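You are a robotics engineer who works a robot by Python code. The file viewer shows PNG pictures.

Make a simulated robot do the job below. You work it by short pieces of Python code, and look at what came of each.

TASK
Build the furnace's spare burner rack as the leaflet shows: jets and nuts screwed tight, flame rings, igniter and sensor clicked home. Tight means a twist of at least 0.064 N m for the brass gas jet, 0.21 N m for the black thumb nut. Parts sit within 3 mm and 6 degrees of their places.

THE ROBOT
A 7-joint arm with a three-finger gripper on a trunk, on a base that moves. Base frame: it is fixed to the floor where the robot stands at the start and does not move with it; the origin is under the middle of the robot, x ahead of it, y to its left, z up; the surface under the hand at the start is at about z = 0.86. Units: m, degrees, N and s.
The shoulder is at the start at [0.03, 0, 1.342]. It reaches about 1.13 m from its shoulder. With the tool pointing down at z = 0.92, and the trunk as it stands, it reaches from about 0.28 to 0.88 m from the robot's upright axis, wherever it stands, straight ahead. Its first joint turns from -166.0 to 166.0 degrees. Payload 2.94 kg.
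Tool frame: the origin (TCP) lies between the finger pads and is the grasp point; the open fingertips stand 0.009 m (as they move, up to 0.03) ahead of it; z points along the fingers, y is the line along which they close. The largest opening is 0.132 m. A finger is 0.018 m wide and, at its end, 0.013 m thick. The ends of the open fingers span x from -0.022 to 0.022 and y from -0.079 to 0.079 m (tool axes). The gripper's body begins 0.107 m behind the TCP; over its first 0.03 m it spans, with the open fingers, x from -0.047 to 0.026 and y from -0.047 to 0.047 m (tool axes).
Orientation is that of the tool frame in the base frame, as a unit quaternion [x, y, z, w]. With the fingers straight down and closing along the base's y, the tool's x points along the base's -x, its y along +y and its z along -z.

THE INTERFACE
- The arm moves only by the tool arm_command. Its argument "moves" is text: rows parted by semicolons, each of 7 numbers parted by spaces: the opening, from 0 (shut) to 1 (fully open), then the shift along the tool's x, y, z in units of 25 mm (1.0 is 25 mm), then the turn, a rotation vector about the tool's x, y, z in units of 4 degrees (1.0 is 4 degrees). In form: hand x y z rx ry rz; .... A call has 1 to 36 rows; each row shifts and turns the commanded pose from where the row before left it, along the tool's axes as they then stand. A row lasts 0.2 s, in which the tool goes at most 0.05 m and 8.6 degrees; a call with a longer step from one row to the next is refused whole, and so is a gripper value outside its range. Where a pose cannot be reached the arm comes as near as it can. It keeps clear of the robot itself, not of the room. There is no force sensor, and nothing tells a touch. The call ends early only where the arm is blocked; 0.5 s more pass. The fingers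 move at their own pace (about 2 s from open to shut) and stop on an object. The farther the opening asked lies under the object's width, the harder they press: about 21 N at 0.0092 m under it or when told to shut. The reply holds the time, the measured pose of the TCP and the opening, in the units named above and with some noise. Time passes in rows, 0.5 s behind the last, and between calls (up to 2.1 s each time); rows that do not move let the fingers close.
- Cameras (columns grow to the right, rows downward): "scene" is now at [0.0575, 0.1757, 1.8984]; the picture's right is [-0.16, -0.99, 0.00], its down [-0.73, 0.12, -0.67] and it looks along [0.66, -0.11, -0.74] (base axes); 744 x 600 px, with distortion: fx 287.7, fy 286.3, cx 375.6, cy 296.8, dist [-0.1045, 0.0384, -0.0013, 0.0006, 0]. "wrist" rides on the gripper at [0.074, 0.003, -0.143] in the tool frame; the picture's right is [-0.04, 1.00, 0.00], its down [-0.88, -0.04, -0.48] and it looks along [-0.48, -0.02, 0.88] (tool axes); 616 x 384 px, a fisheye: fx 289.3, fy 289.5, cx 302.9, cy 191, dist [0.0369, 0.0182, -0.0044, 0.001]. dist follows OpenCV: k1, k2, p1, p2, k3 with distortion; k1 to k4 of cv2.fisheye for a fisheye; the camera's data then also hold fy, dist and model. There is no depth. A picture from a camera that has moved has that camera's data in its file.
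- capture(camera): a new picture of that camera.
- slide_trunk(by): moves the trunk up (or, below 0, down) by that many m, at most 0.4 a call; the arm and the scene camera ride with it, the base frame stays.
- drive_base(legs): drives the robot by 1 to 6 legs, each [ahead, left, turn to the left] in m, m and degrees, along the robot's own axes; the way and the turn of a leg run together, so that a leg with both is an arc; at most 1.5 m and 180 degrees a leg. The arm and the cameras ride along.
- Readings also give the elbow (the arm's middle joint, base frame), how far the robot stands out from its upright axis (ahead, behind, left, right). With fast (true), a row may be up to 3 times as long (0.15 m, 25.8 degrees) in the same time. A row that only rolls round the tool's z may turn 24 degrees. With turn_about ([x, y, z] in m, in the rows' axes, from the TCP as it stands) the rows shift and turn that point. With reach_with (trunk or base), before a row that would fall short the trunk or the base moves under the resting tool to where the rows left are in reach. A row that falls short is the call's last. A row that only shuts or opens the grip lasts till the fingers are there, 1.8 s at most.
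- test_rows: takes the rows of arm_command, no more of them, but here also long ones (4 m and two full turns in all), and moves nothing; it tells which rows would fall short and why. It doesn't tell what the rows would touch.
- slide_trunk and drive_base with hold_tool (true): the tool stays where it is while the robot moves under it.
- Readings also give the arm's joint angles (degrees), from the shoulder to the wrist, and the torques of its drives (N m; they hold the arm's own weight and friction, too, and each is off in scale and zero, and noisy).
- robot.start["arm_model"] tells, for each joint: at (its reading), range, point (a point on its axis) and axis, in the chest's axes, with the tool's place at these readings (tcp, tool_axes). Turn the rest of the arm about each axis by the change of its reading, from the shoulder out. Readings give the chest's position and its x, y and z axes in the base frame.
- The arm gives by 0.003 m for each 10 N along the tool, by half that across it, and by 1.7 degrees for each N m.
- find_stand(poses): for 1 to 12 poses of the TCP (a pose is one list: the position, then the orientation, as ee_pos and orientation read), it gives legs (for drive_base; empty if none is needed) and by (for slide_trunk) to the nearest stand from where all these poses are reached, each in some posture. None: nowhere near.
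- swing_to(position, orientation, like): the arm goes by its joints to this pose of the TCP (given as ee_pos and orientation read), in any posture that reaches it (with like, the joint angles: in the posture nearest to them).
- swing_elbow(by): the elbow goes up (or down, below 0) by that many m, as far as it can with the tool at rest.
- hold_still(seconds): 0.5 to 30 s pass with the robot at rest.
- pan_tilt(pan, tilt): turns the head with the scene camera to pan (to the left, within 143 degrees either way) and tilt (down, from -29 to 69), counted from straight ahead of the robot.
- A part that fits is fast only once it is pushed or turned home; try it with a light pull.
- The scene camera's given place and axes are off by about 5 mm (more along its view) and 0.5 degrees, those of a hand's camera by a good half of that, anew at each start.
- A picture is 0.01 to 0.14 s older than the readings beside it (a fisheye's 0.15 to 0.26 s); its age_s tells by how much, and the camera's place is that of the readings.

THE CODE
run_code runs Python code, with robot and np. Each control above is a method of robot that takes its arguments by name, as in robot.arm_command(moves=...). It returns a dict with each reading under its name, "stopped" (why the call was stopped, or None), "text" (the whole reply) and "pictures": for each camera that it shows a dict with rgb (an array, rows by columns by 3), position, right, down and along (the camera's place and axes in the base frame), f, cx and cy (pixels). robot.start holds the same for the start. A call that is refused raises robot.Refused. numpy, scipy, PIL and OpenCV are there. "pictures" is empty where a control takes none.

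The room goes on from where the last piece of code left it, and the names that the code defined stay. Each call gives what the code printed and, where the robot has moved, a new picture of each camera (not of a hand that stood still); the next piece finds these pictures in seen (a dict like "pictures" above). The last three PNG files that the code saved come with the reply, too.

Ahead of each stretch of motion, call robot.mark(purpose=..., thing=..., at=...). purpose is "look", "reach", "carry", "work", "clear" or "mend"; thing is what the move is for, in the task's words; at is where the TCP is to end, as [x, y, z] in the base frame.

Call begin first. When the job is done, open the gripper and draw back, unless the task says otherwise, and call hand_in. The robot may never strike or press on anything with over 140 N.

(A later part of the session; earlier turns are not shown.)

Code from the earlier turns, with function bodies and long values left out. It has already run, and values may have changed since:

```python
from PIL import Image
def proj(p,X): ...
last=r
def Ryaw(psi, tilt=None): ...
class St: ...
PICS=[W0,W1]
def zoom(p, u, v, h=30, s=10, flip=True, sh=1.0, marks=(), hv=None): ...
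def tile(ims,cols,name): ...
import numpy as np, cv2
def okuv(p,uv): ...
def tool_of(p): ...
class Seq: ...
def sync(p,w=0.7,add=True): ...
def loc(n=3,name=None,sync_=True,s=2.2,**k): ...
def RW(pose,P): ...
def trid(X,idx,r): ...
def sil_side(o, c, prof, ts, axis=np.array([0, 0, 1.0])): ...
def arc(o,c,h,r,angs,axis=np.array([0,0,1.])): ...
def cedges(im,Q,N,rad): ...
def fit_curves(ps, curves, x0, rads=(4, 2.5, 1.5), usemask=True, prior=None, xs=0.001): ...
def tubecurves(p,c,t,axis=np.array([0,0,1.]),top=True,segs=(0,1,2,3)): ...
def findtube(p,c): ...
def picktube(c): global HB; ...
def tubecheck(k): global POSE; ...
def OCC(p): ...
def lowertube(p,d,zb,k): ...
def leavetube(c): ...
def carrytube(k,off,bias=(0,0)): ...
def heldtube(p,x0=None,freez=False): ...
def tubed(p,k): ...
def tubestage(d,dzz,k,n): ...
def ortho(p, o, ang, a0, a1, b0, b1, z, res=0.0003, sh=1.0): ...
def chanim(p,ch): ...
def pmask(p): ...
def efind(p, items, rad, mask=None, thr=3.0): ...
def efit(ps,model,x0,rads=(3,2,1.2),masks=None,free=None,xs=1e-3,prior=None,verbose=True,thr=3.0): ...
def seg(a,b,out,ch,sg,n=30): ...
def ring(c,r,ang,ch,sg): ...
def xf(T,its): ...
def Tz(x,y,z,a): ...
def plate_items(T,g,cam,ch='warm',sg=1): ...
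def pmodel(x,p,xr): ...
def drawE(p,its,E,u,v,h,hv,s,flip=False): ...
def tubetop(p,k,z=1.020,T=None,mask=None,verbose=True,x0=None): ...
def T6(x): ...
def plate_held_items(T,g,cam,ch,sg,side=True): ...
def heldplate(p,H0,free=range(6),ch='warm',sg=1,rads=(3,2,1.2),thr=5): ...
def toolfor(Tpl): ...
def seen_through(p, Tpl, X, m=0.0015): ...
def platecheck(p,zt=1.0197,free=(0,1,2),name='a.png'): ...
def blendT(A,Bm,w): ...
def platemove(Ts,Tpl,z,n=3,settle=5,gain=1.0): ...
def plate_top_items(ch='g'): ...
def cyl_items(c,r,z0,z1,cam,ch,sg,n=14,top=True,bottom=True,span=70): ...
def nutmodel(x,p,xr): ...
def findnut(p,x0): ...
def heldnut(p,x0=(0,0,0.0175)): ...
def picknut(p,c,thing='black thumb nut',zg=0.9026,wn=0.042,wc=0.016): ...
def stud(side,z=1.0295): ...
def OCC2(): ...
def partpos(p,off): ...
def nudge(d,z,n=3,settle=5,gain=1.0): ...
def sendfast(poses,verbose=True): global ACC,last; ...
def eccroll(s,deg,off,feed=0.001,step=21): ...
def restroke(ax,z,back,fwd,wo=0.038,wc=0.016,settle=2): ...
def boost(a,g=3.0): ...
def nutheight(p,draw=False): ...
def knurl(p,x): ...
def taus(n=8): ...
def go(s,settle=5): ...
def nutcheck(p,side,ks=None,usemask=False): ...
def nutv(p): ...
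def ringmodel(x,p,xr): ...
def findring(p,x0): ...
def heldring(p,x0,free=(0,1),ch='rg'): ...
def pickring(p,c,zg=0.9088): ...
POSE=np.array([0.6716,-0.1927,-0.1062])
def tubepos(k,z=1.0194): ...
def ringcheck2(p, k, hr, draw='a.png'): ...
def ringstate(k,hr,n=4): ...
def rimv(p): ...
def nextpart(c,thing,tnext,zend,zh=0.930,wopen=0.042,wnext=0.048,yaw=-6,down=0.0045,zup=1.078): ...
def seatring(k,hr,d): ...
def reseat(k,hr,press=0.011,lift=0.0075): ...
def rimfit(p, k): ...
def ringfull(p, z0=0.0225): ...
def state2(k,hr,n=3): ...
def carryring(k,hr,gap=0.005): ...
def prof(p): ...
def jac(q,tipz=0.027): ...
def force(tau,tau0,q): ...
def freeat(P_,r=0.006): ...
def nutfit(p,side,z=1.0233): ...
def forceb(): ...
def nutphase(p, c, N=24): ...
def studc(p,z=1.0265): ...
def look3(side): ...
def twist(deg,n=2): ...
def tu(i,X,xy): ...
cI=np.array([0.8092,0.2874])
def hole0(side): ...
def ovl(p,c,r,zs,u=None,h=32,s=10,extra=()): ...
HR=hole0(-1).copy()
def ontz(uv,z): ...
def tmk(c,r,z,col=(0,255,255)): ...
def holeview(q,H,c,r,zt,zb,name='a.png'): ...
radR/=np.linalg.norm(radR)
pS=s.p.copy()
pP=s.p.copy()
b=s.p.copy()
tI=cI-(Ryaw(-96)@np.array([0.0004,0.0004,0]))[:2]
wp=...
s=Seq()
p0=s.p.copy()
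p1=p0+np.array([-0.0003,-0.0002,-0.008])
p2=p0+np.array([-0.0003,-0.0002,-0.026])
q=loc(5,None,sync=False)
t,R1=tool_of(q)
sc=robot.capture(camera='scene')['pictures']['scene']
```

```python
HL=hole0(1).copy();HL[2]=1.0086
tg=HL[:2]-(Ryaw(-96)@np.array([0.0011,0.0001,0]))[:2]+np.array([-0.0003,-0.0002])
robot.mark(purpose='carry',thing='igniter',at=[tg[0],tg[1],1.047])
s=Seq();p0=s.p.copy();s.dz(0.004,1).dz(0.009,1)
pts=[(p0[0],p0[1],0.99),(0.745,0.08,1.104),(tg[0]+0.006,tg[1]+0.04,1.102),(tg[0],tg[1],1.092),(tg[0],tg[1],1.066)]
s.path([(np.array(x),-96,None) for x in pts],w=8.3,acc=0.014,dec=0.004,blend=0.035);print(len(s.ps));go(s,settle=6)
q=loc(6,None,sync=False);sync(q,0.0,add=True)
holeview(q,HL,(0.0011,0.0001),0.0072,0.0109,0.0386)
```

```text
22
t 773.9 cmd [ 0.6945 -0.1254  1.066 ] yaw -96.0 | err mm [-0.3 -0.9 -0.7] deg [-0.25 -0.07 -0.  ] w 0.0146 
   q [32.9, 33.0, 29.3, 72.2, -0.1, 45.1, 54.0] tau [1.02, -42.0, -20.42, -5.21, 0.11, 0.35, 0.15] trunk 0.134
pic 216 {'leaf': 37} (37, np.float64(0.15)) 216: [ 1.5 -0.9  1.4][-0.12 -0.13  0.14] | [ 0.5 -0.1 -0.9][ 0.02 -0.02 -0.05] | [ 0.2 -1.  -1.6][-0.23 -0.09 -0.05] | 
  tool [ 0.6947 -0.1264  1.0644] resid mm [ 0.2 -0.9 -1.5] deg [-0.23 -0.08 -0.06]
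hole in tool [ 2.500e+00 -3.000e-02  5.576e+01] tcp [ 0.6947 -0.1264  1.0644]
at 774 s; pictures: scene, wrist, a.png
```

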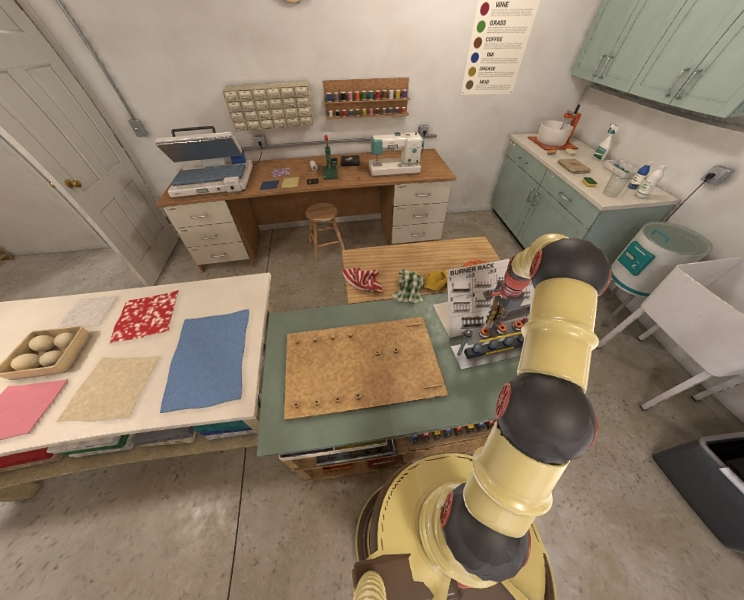

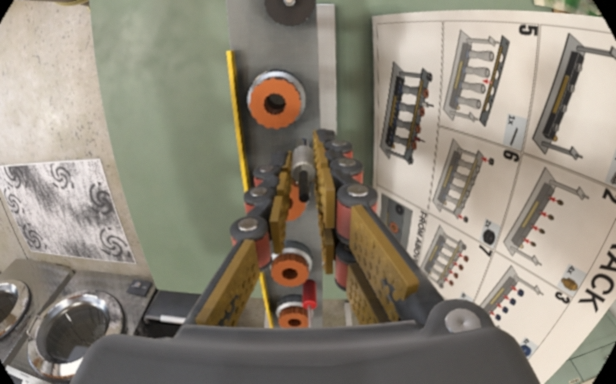

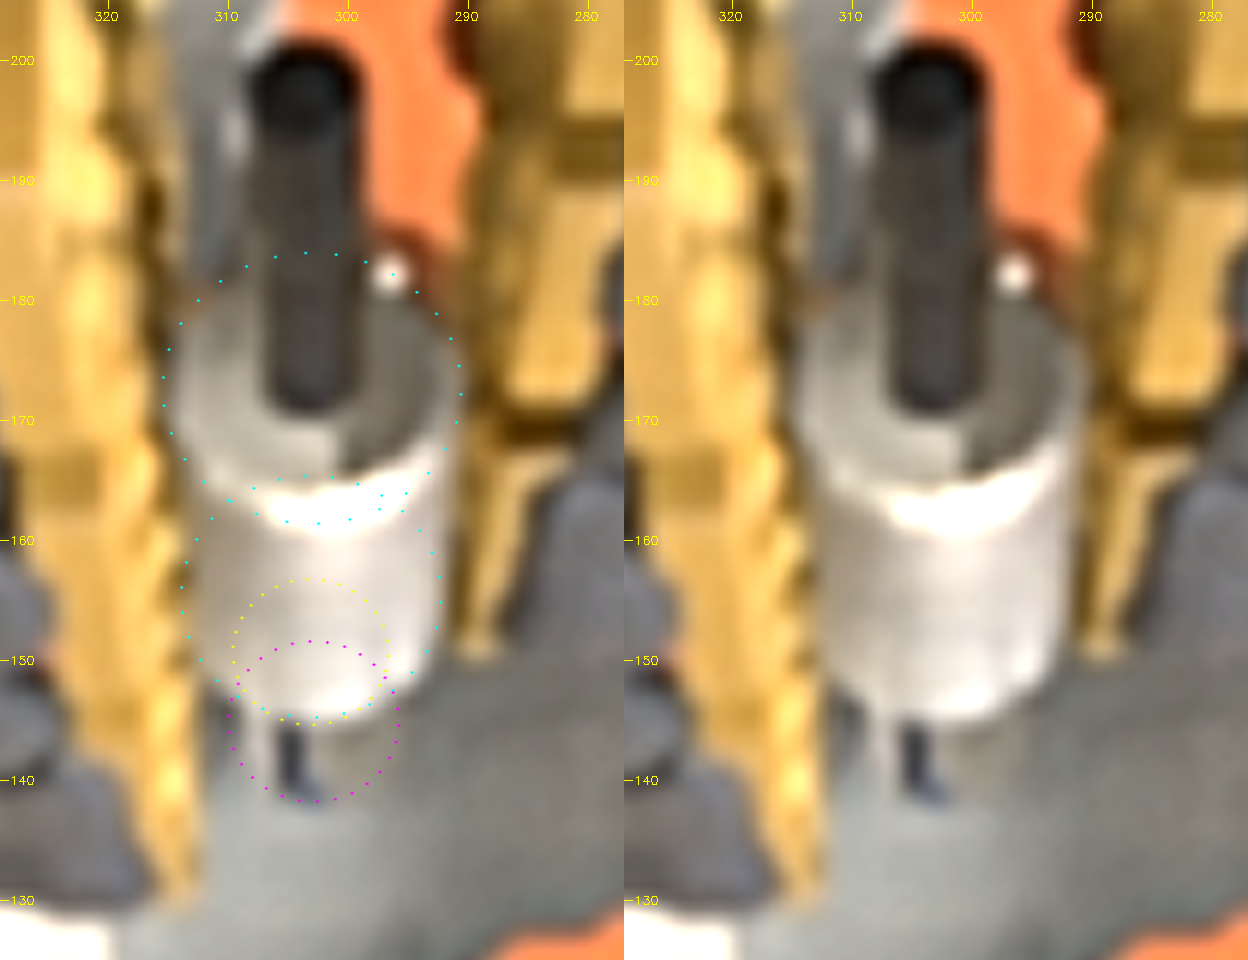

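```python
nudge((-0.0001,0.0005),-0.0062,n=3,settle=4)
q=loc(6,None,sync=False)
holeview(q,HL,(0.0013,0.00015),0.0072,0.0109,0.0386);print(last['joint torques'])
```

```text
t 775.4 cmd [ 0.6944 -0.1249  1.0597] yaw -96.0 | err mm [ 0.9 -1.2 -0.2] deg [-0.17  0.02 -0.  ] w 0.0146 
   q [32.9, 33.4, 29.4, 72.1, 0.0, 44.7, 53.9] tau [0.6, -41.68, -19.97, -5.63, 0.05, 0.32, 0.07] trunk 0.134
pic 217 {'leaf': 37} (37, np.float64(0.14)) 217: [1.1 0.7 1.5][-0.13 -0.13  0.11] | [-0.7  1.3 -0.3][-0.01 -0.1   0.04] | [ 0.2  0.1 -0.4][-0.18 -0.08  0.03] | 
hole in tool [ 0.9   0.23 50.64] tcp [ 0.6946 -0.1248  1.0592]
[0.6, -41.68, -19.97, -5.63, 0.05, 0.32, 0.07]
at 775 s; pictures: scene, wrist, a.png
```

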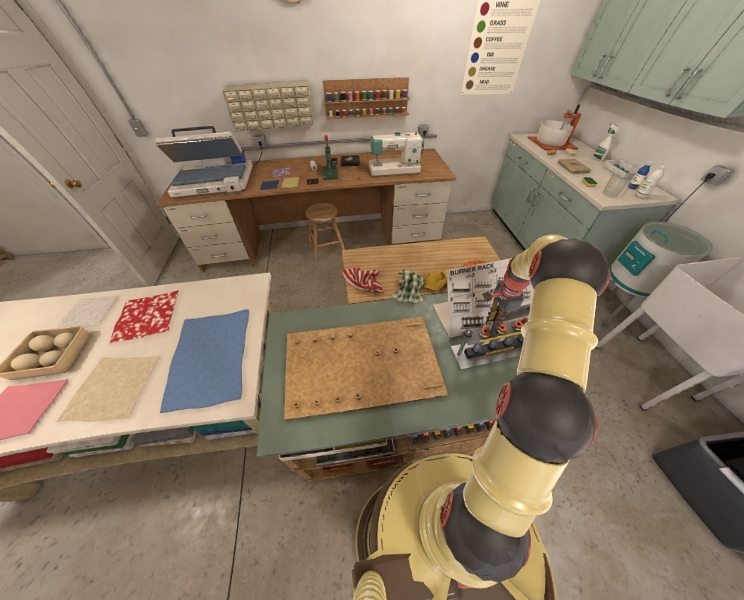

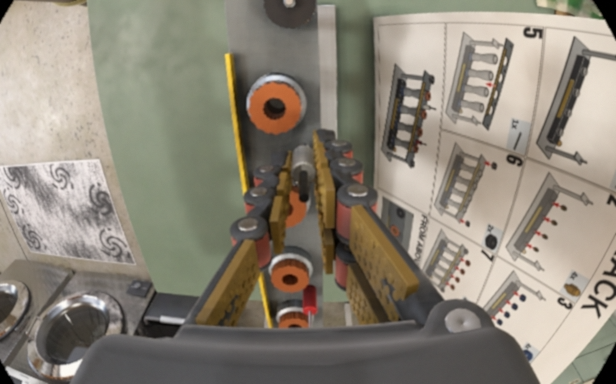

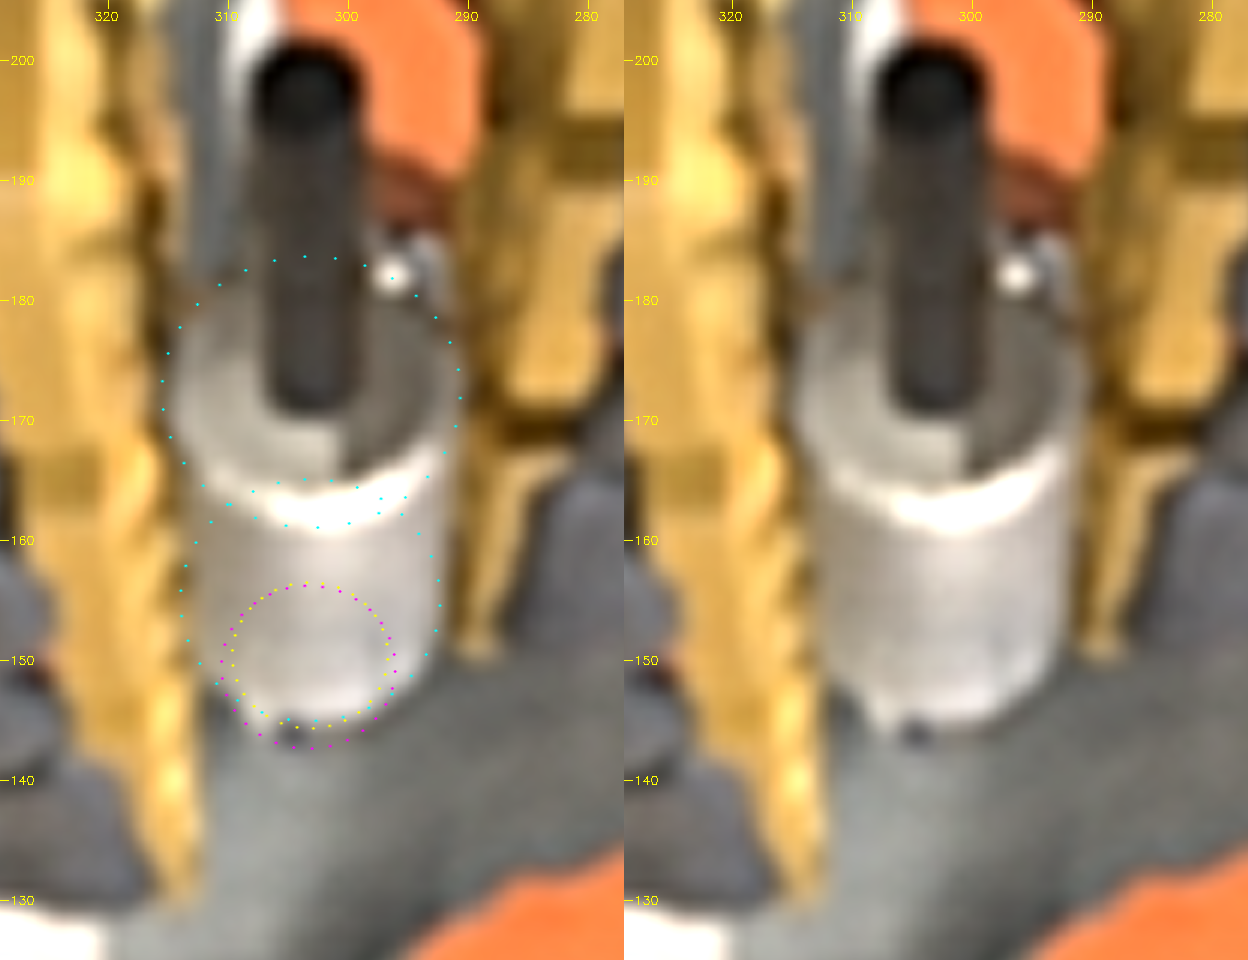

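```python
robot.mark(purpose='work',thing='igniter',at=[HL[0],HL[1],1.047])
TAU0=np.array([0.8,-42.0,-20.3,-5.4,0.1,0.32,0.16])
radL=np.array([HL[0]-0.1955,HL[1]-0.3195,0]);radL/=np.linalg.norm(radL)
s=Seq();p0=s.p.copy()
for z in (-0.0015,-0.003,-0.005,-0.007,-0.009):
    s.p=p0+np.array([0,-0.0001,z]);s.add()
s.run(settle=0);F=forceb();print('F',F.round(1))
if F[2]>-4:
    s=Seq();pS=s.p.copy();zc=1.0475
    for z in (1.0485,1.0465,1.0445,1.0425,1.041):
        s.p=np.array([pS[0],pS[1],z])-radL*0.22*max(0,zc-z);s.add()
    s.run(settle=2)
q=loc(6,None,sync=False);print('F',forceb().round(1))
holeview(q,HL,(0.0013,0.00015),0.0072,0.0109,0.0386)
```

```text
t 776.7 cmd [ 0.6944 -0.125   1.0507] yaw -96.0 | err mm [ 0.2 -1.3 -1.6] deg [-0.17  0.02 -0.  ] w 0.0146 
   q [32.9, 34.2, 29.7, 71.7, -0.1, 44.1, 54.0] tau [0.21, -42.41, -20.29, -5.08, 0.2, 0.14, 0.15] trunk 0.134
F [ 0.7  0.2 -0.4]
t 778.2 cmd [ 0.6933 -0.1241  1.041 ] yaw -96.0 | err mm [ 1.1 -2.2  6.1] deg [-0.25 -0.06 -0.  ] w 0.0146 
   q [32.9, 34.7, 29.7, 71.4, -0.1, 43.8, 54.1] tau [-0.76, -31.9, -15.07, -3.62, 0.36, -0.33, 0.29] trunk 0.134
pic 218 {'leaf': 38} (38, np.float64(0.16)) 218: [1.  0.1 1.9][-0.1  -0.14  0.14] | [-0.1  1.5 -0.3][-0.04 -0.06 -0.01] | [ 1.  -0.7  5.8][-0.29 -0.12 -0.01] | 
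F [  3.3  -0.8 -13.5]
hole in tool [ 0.97  0.54 38.22] tcp [ 0.6943 -0.1248  1.0468]
at 778 s; pictures: scene, wrist, a.png
```

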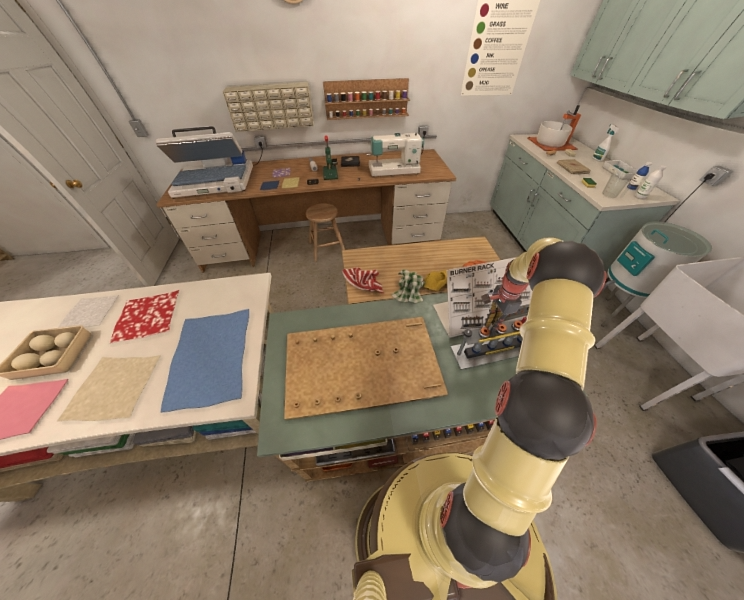

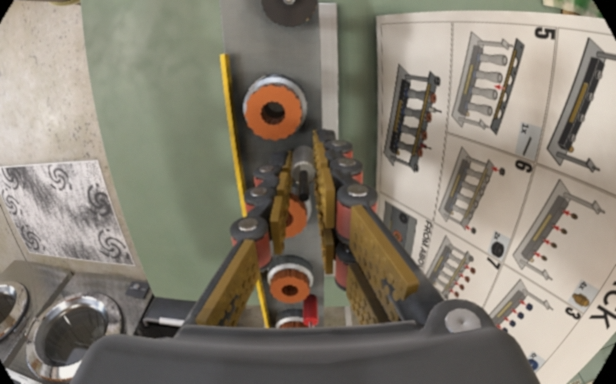

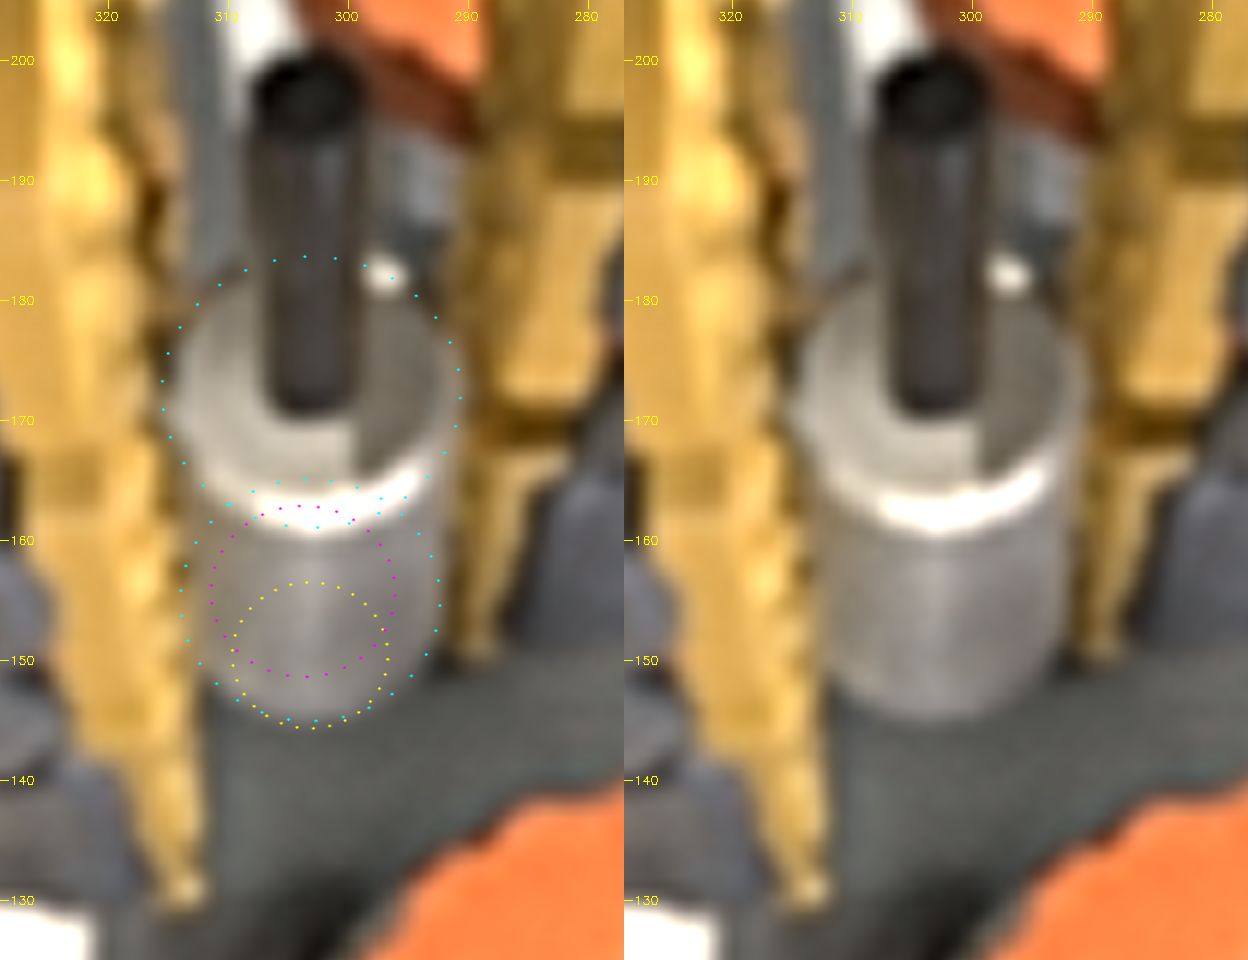

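```python
s=Seq();pP=s.p.copy()
s.p=np.array([0.5*(pP[0]+pS[0]),0.5*(pP[1]+pS[1]),1.0445]);s.add()
s.p=np.array([pS[0],pS[1],1.0475]);s.add()
s.p=np.array([pS[0],pS[1],1.0497])+radL*0.0004;s.add()
s.run(settle=2)
q=loc(6,None,sync=False);print('F',forceb().round(1))
holeview(q,HL,(0.0013,0.00015),0.0072,0.0109,0.0386)
```

```text
t 779.3 cmd [ 0.6947 -0.1253  1.0497] yaw -96.0 | err mm [-0.3 -1.1 -2.6] deg [-0.17  0.02 -0.  ] w 0.0146 
   q [32.9, 34.1, 29.9, 71.9, -0.1, 43.6, 53.9] tau [-0.18, -46.51, -23.22, -6.04, 0.31, 0.0, 0.1] trunk 0.134
pic 219 {'leaf': 37} (37, np.float64(0.16)) 219: [1.  0.1 1.9][-0.09 -0.13  0.14] | [-0.1  1.5 -0.2][-0.01 -0.06  0.04] | [-0.4  0.4 -2.8][-0.18 -0.04  0.03] | 
F [1.  0.6 4.7]
hole in tool [ 0.94  0.61 38.3 ] tcp [ 0.6943 -0.1249  1.0469]
at 779 s; pictures: scene, wrist, a.png
```

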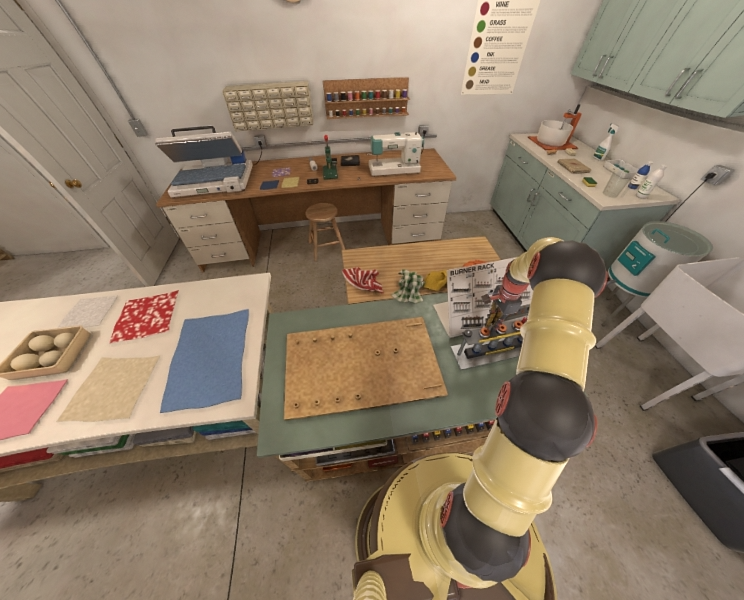

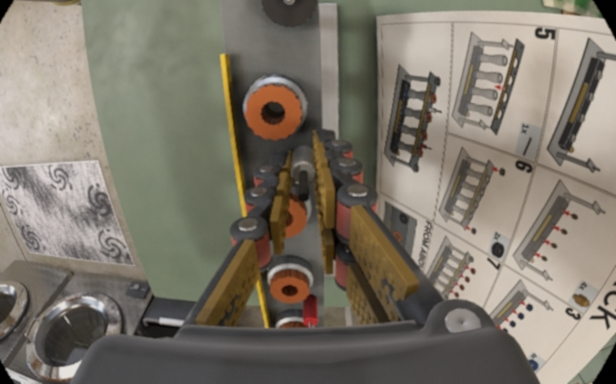

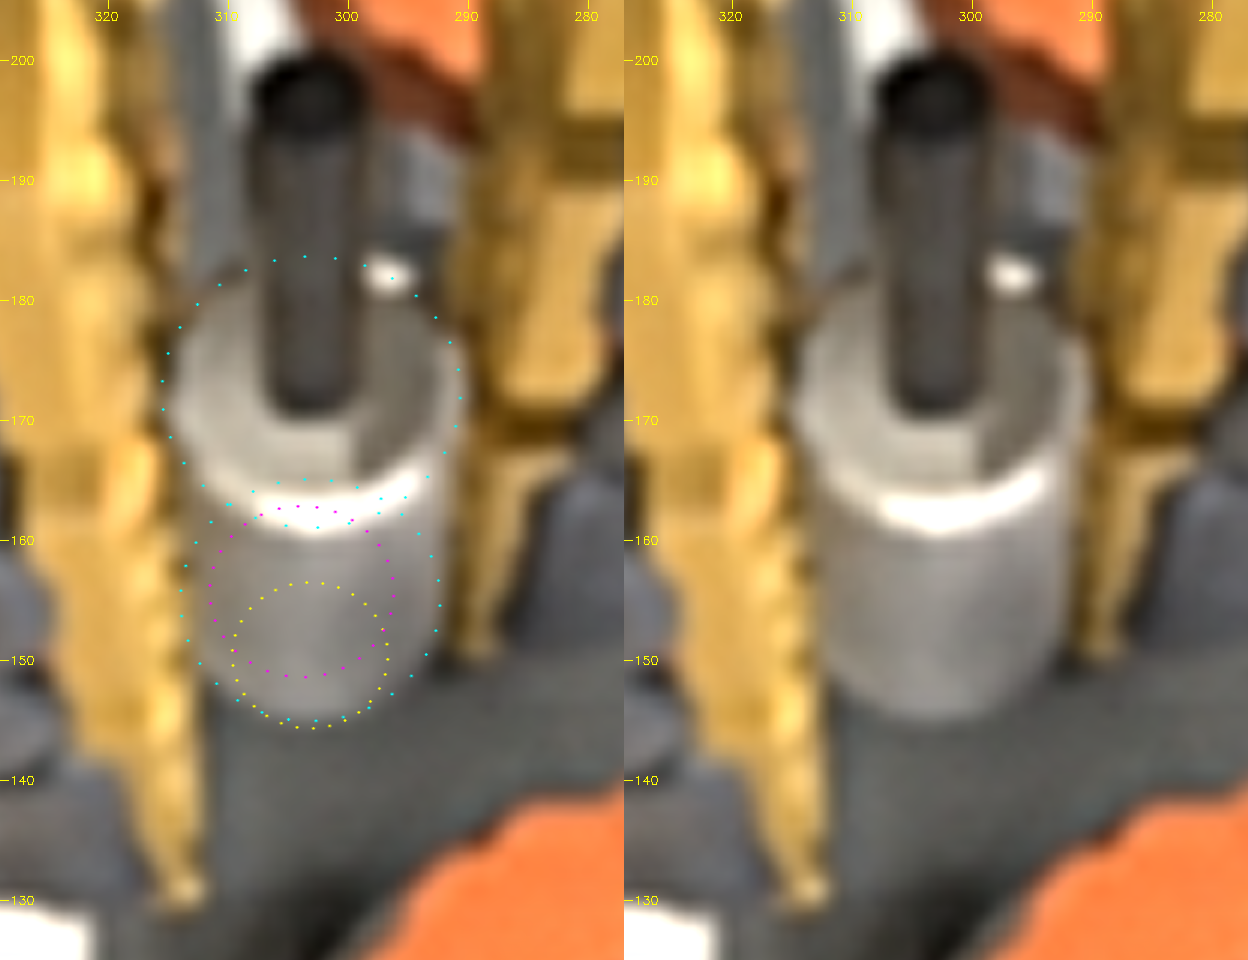

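```python
fin=(0.555,-0.165,1.135)
robot.mark(purpose='clear',thing='igniter',at=list(fin))
s=Seq();s.p=np.array([pS[0],pS[1]+0.0001,1.047]);s.add();b=s.p.copy();s.grip(0.026)
wp=[((b[0],b[1],1.105),-96,0.026),((b[0]-0.004,b[1]-0.001,1.13),-96,0.034),(fin,-10,0.132)]
s.path(wp,w=8.3,acc=0.012,dec=0.008,blend=0.015);print(len(s.ps));go(s,settle=6)
q=loc(6,None,sync=False)
a=cv2.resize(np.clip(q['f32'][::-1,::-1]*1.15,0,255).astype(np.uint8),None,fx=2.6,fy=2.6,interpolation=cv2.INTER_CUBIC);Image.fromarray(a).save('a.png')
```

```text
19
t 785.0 cmd [ 0.555 -0.165  1.135] yaw -10.0 | err mm [ 0.3 -1.1 -1. ] deg [ 0.11 -0.01 -0.21] w 0.1319 
   q [44.6, 19.7, 30.8, 83.4, 0.2, 46.0, -43.8] tau [1.01, -36.25, -19.28, -5.4, 0.11, 0.36, 0.14] trunk 0.134
pic 220 {'board': 33, 'leaf': 57} (90, np.float64(0.1)) 220: [0.7 0.9 0.6][-0.03  0.02  0.09] | [0.9 1.8 0.2][-0.04  0.06  0.03] | [ 1.2  0.7 -0.8][ 0.07  0.05 -0.19] |
at 785 s; pictures: scene, wrist, a.png
```

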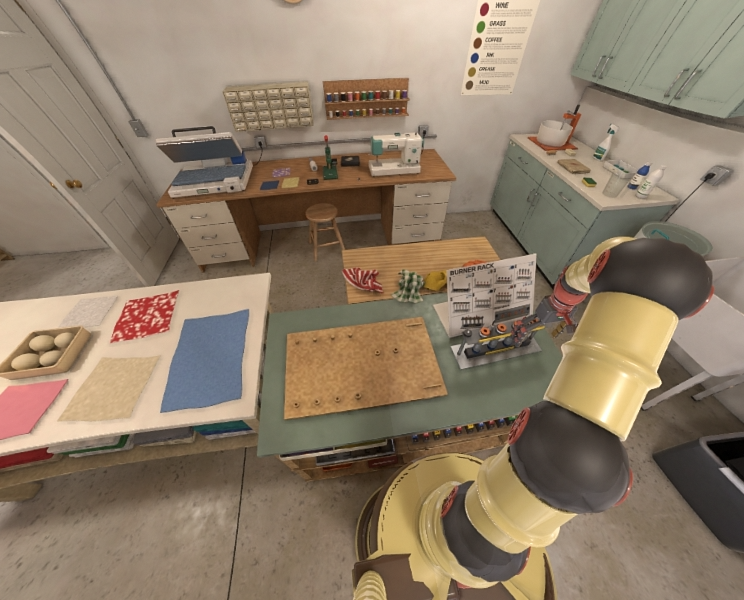

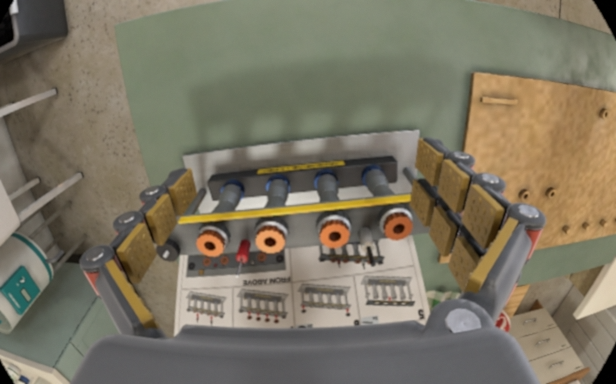

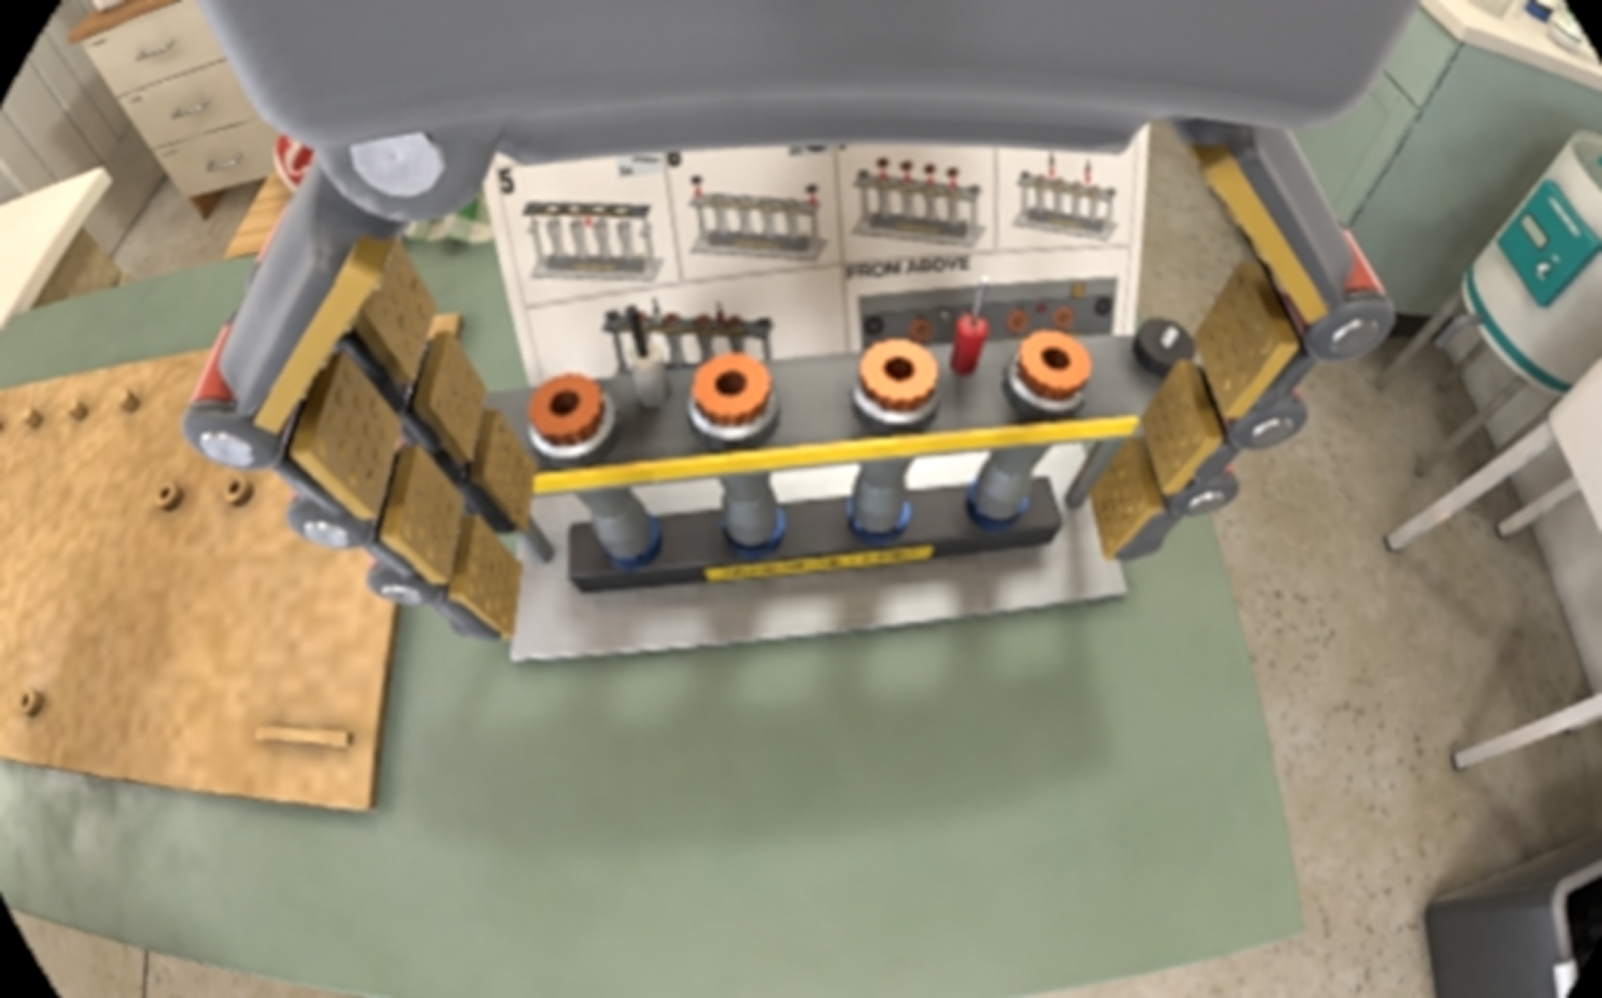

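```python
an=np.arange(0,360,12)
R3=lambda c,z,r,col:(proj(q,ring((c[0],c[1],z),r,an,'g',0)[0]),col)
mk=[]
for k in range(4):
    c=tubepos(k);mk+=[R3(c,1.0297,0.0155,(0,255,255)),R3(c,1.0297,0.006,(0,255,255)),R3(c,1.0194,0.0188,(0,255,0))]
for H,r in ((HL,0.007),(HR,0.006)):
    mk+=[R3(H,1.0086,r,(255,0,255)),R3(H,1.0363,r,(255,0,255)),R3(H,1.0637,0.002,(255,0,255))]
mk+=[R3(stud(-1),1.0233,0.0146,(255,255,0))]
tile([zoom(q,365,222,62,12,marks=mk,hv=52)],1,'a.png');tile([zoom(q,222,226,70,11,marks=mk,hv=52)],1,'b.png')
ims=[zoom(PICS[219],408,115,60,5,flip=False),zoom(PICS[209],402,165,60,5,flip=False,hv=80)]
ims=[np.ascontiguousarray(np.rot90(i,1)) for i in ims]
tile(ims,2,'c.png')
```

```text
at 785 s; pictures: a.png, b.png, c.png
```

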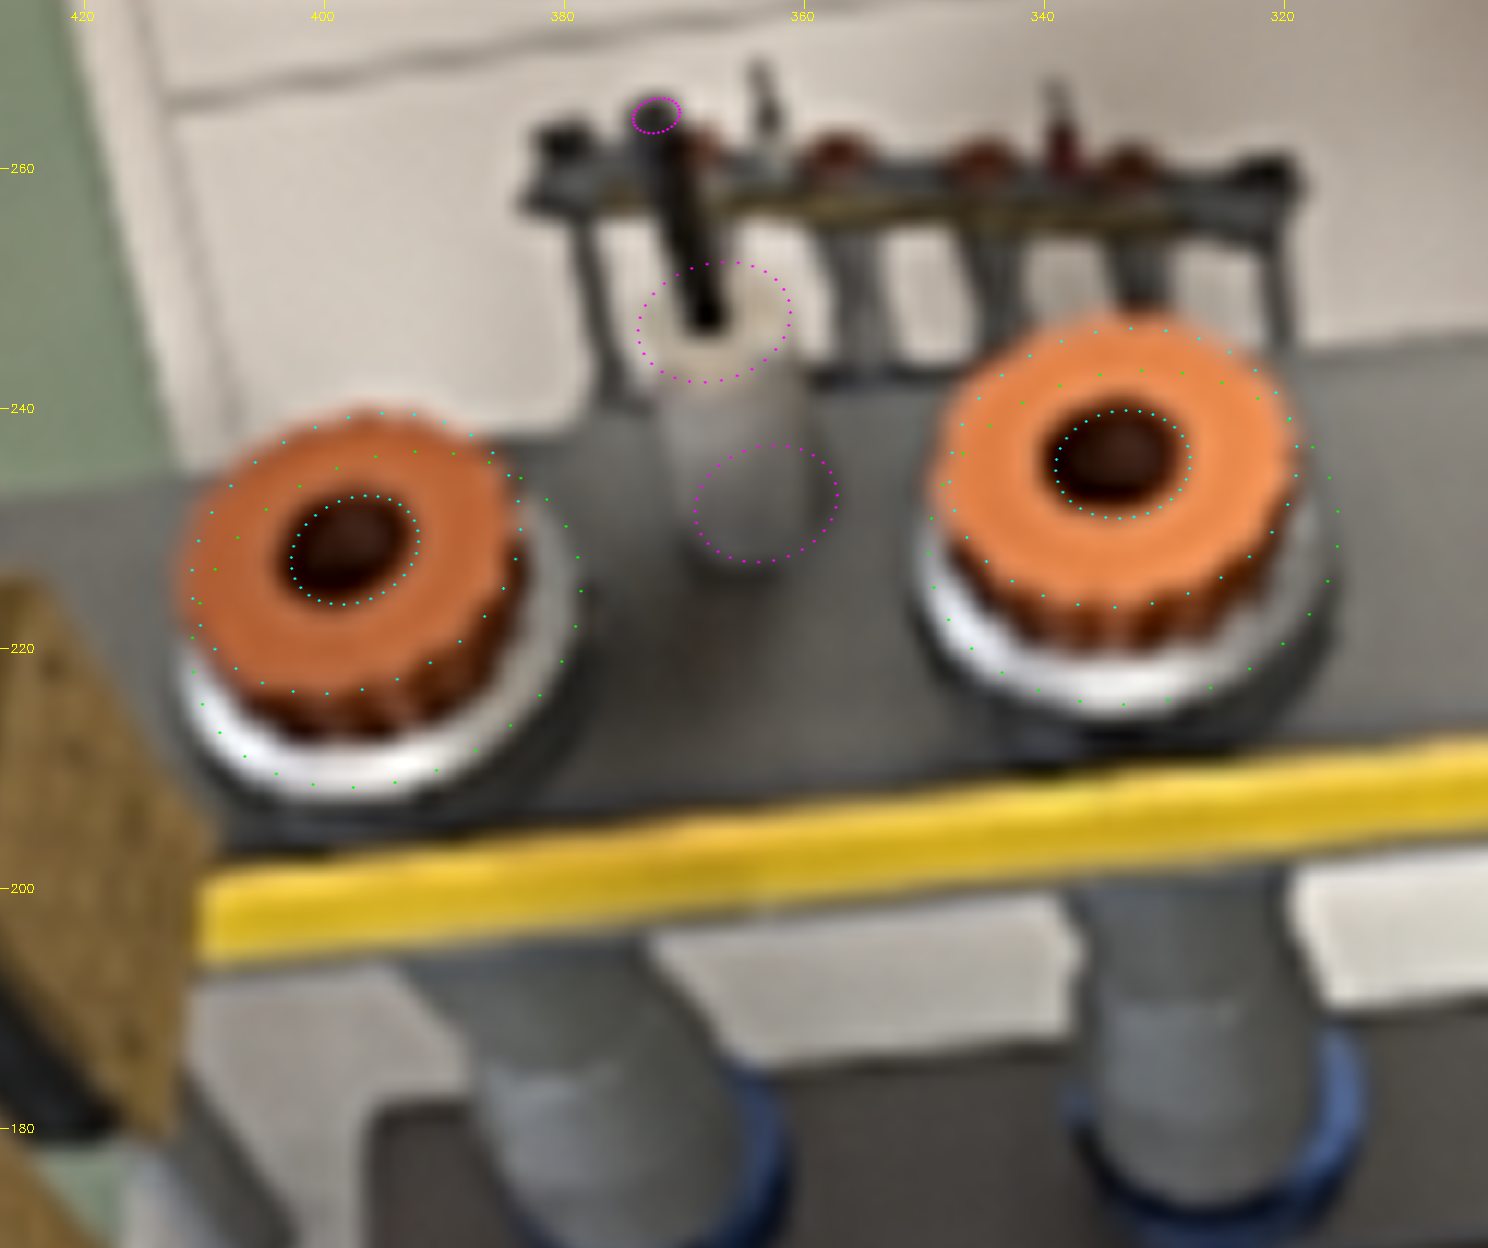

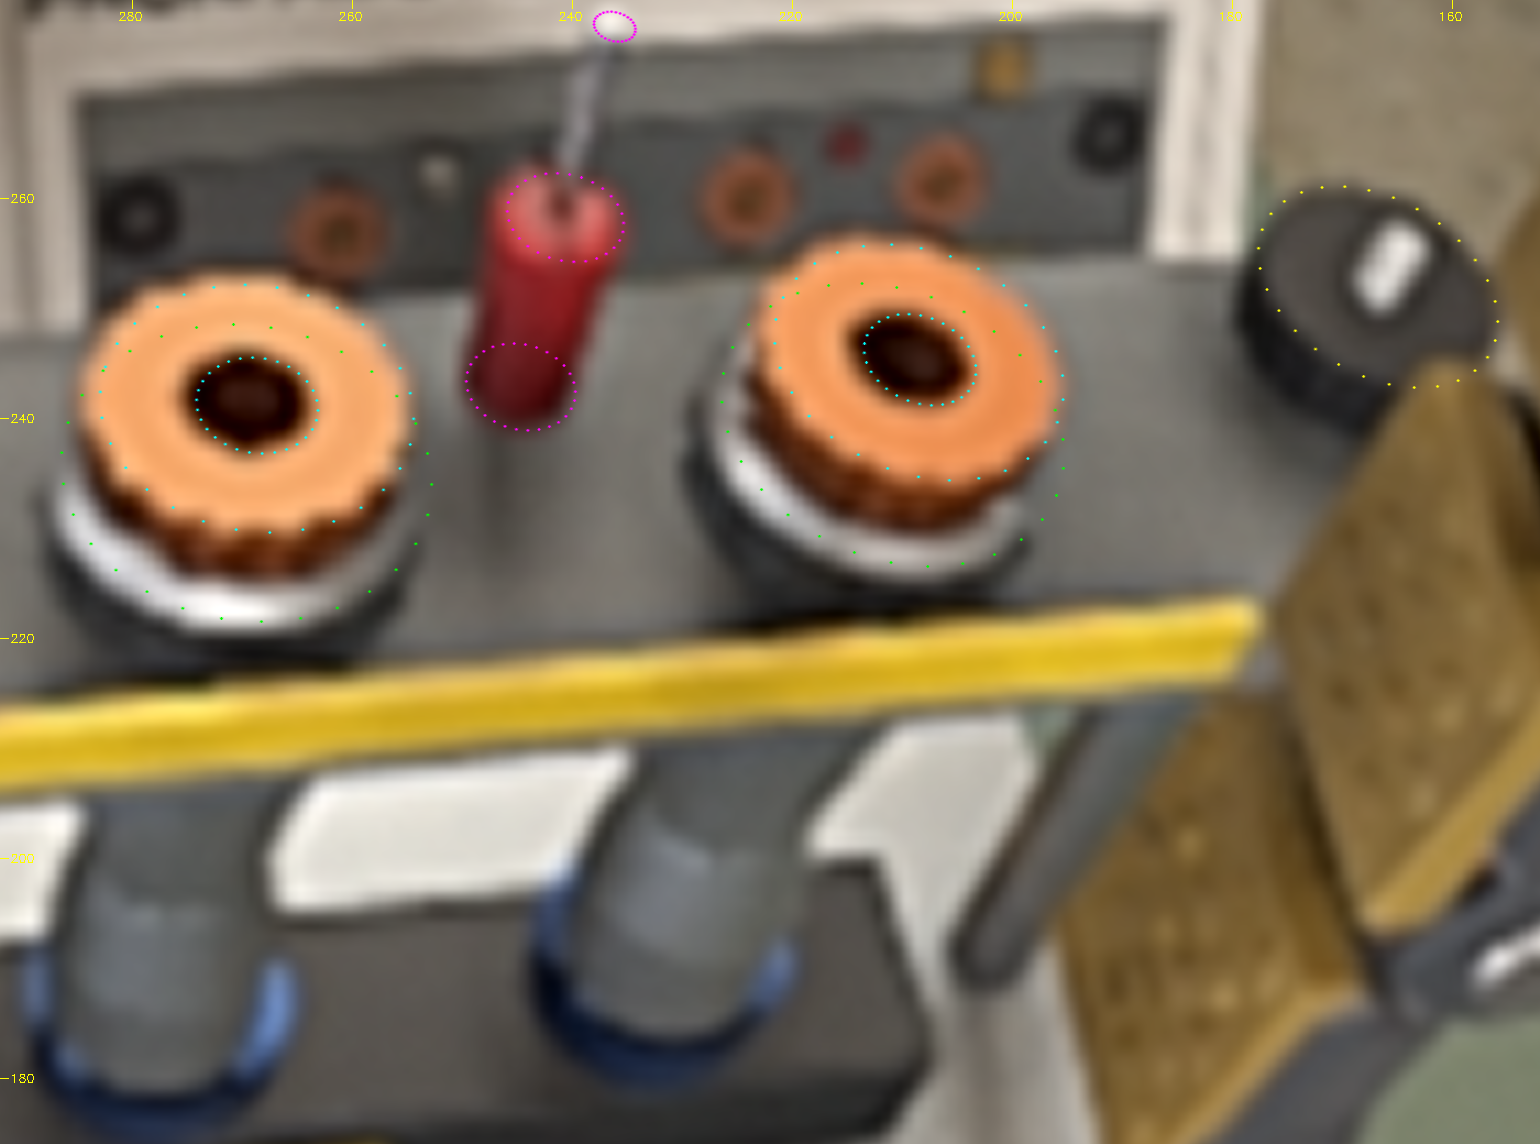

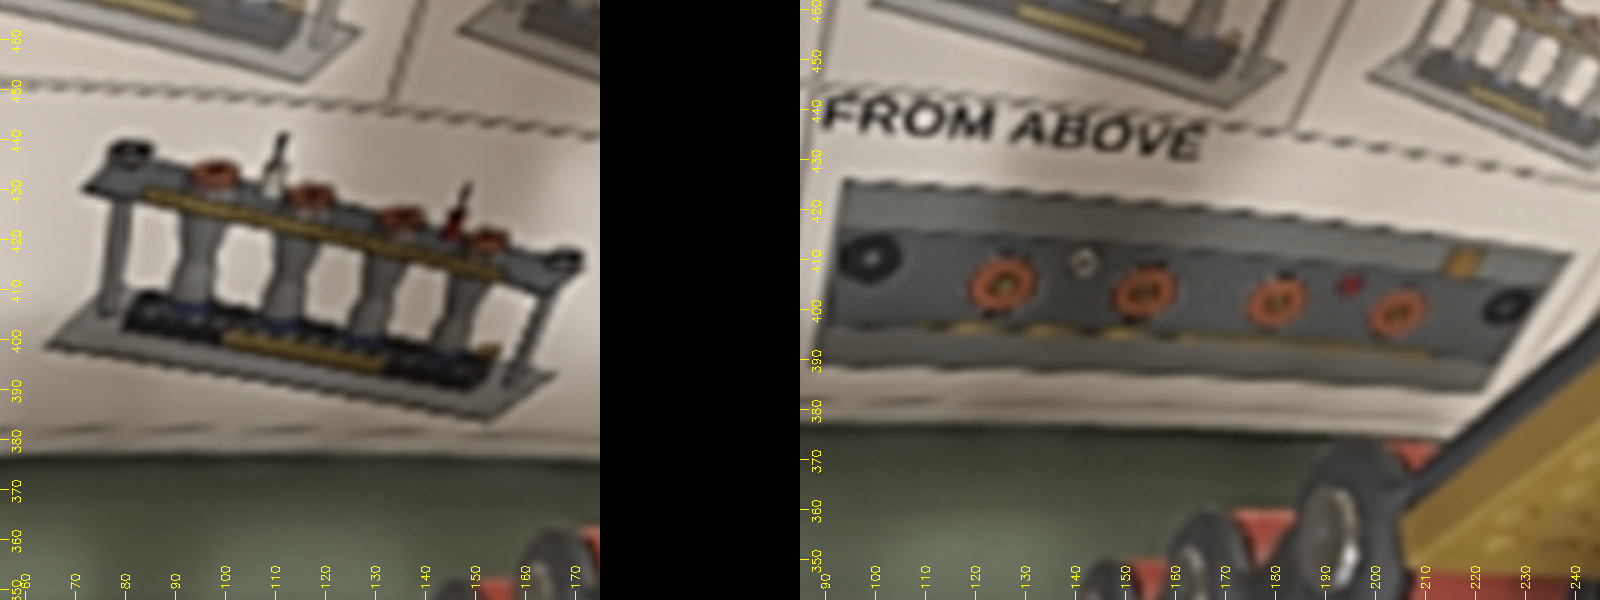

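```python
X=RW(POSE,np.array([[0.028,-0.125,0.885]]))[0].copy();X[2]=0.885
L=[]
for i in range(0,80):
    p=PICS[i]
    if p['rgb'].shape[1]!=616: continue
    d=X-p['position']
    if d@p['along']<0.5*np.linalg.norm(d): continue
    if okuv(p,proj(p,ring(X,0.012,np.arange(0,360,60),'g',0)[0])): L.append((round(float(np.linalg.norm(d)),3),i))
L=sorted(L)[:4];print(L)
tile([zoom(PICS[i],*proj(PICS[i],X)[0],50,4) for d,i in L],4,'a.png')
print(last['width'], last['ee_pos'])
```

```text
[(0.194, 35), (0.197, 31), (0.2, 34), (0.227, 51)]
0.1319 [0.5553, -0.1661, 1.134]
at 785 s; pictures: a.png
```

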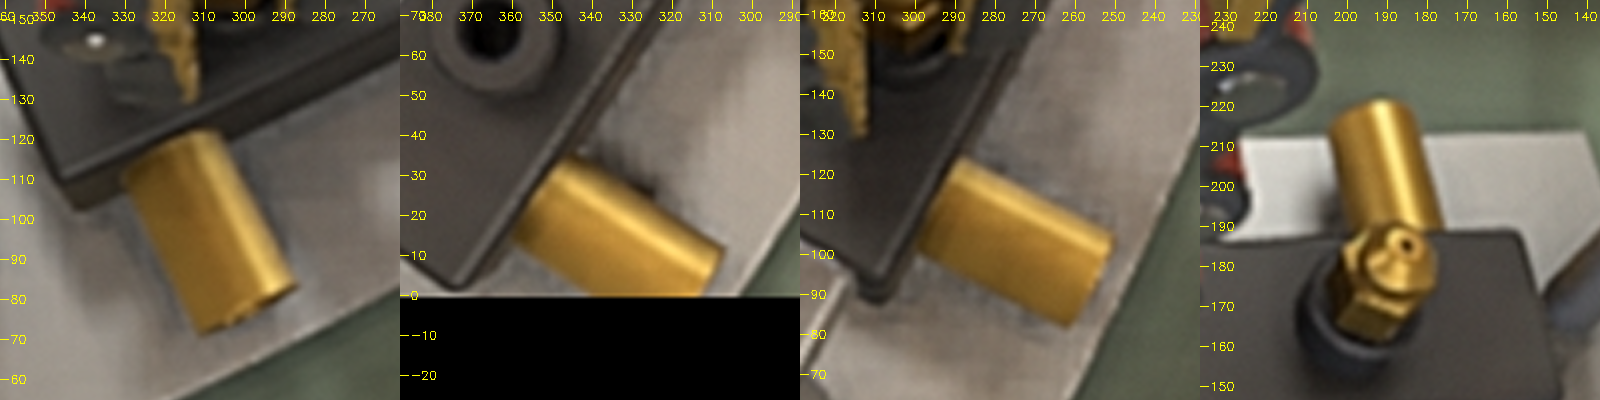

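Request:
hand_in()

```text
Handed in.
```

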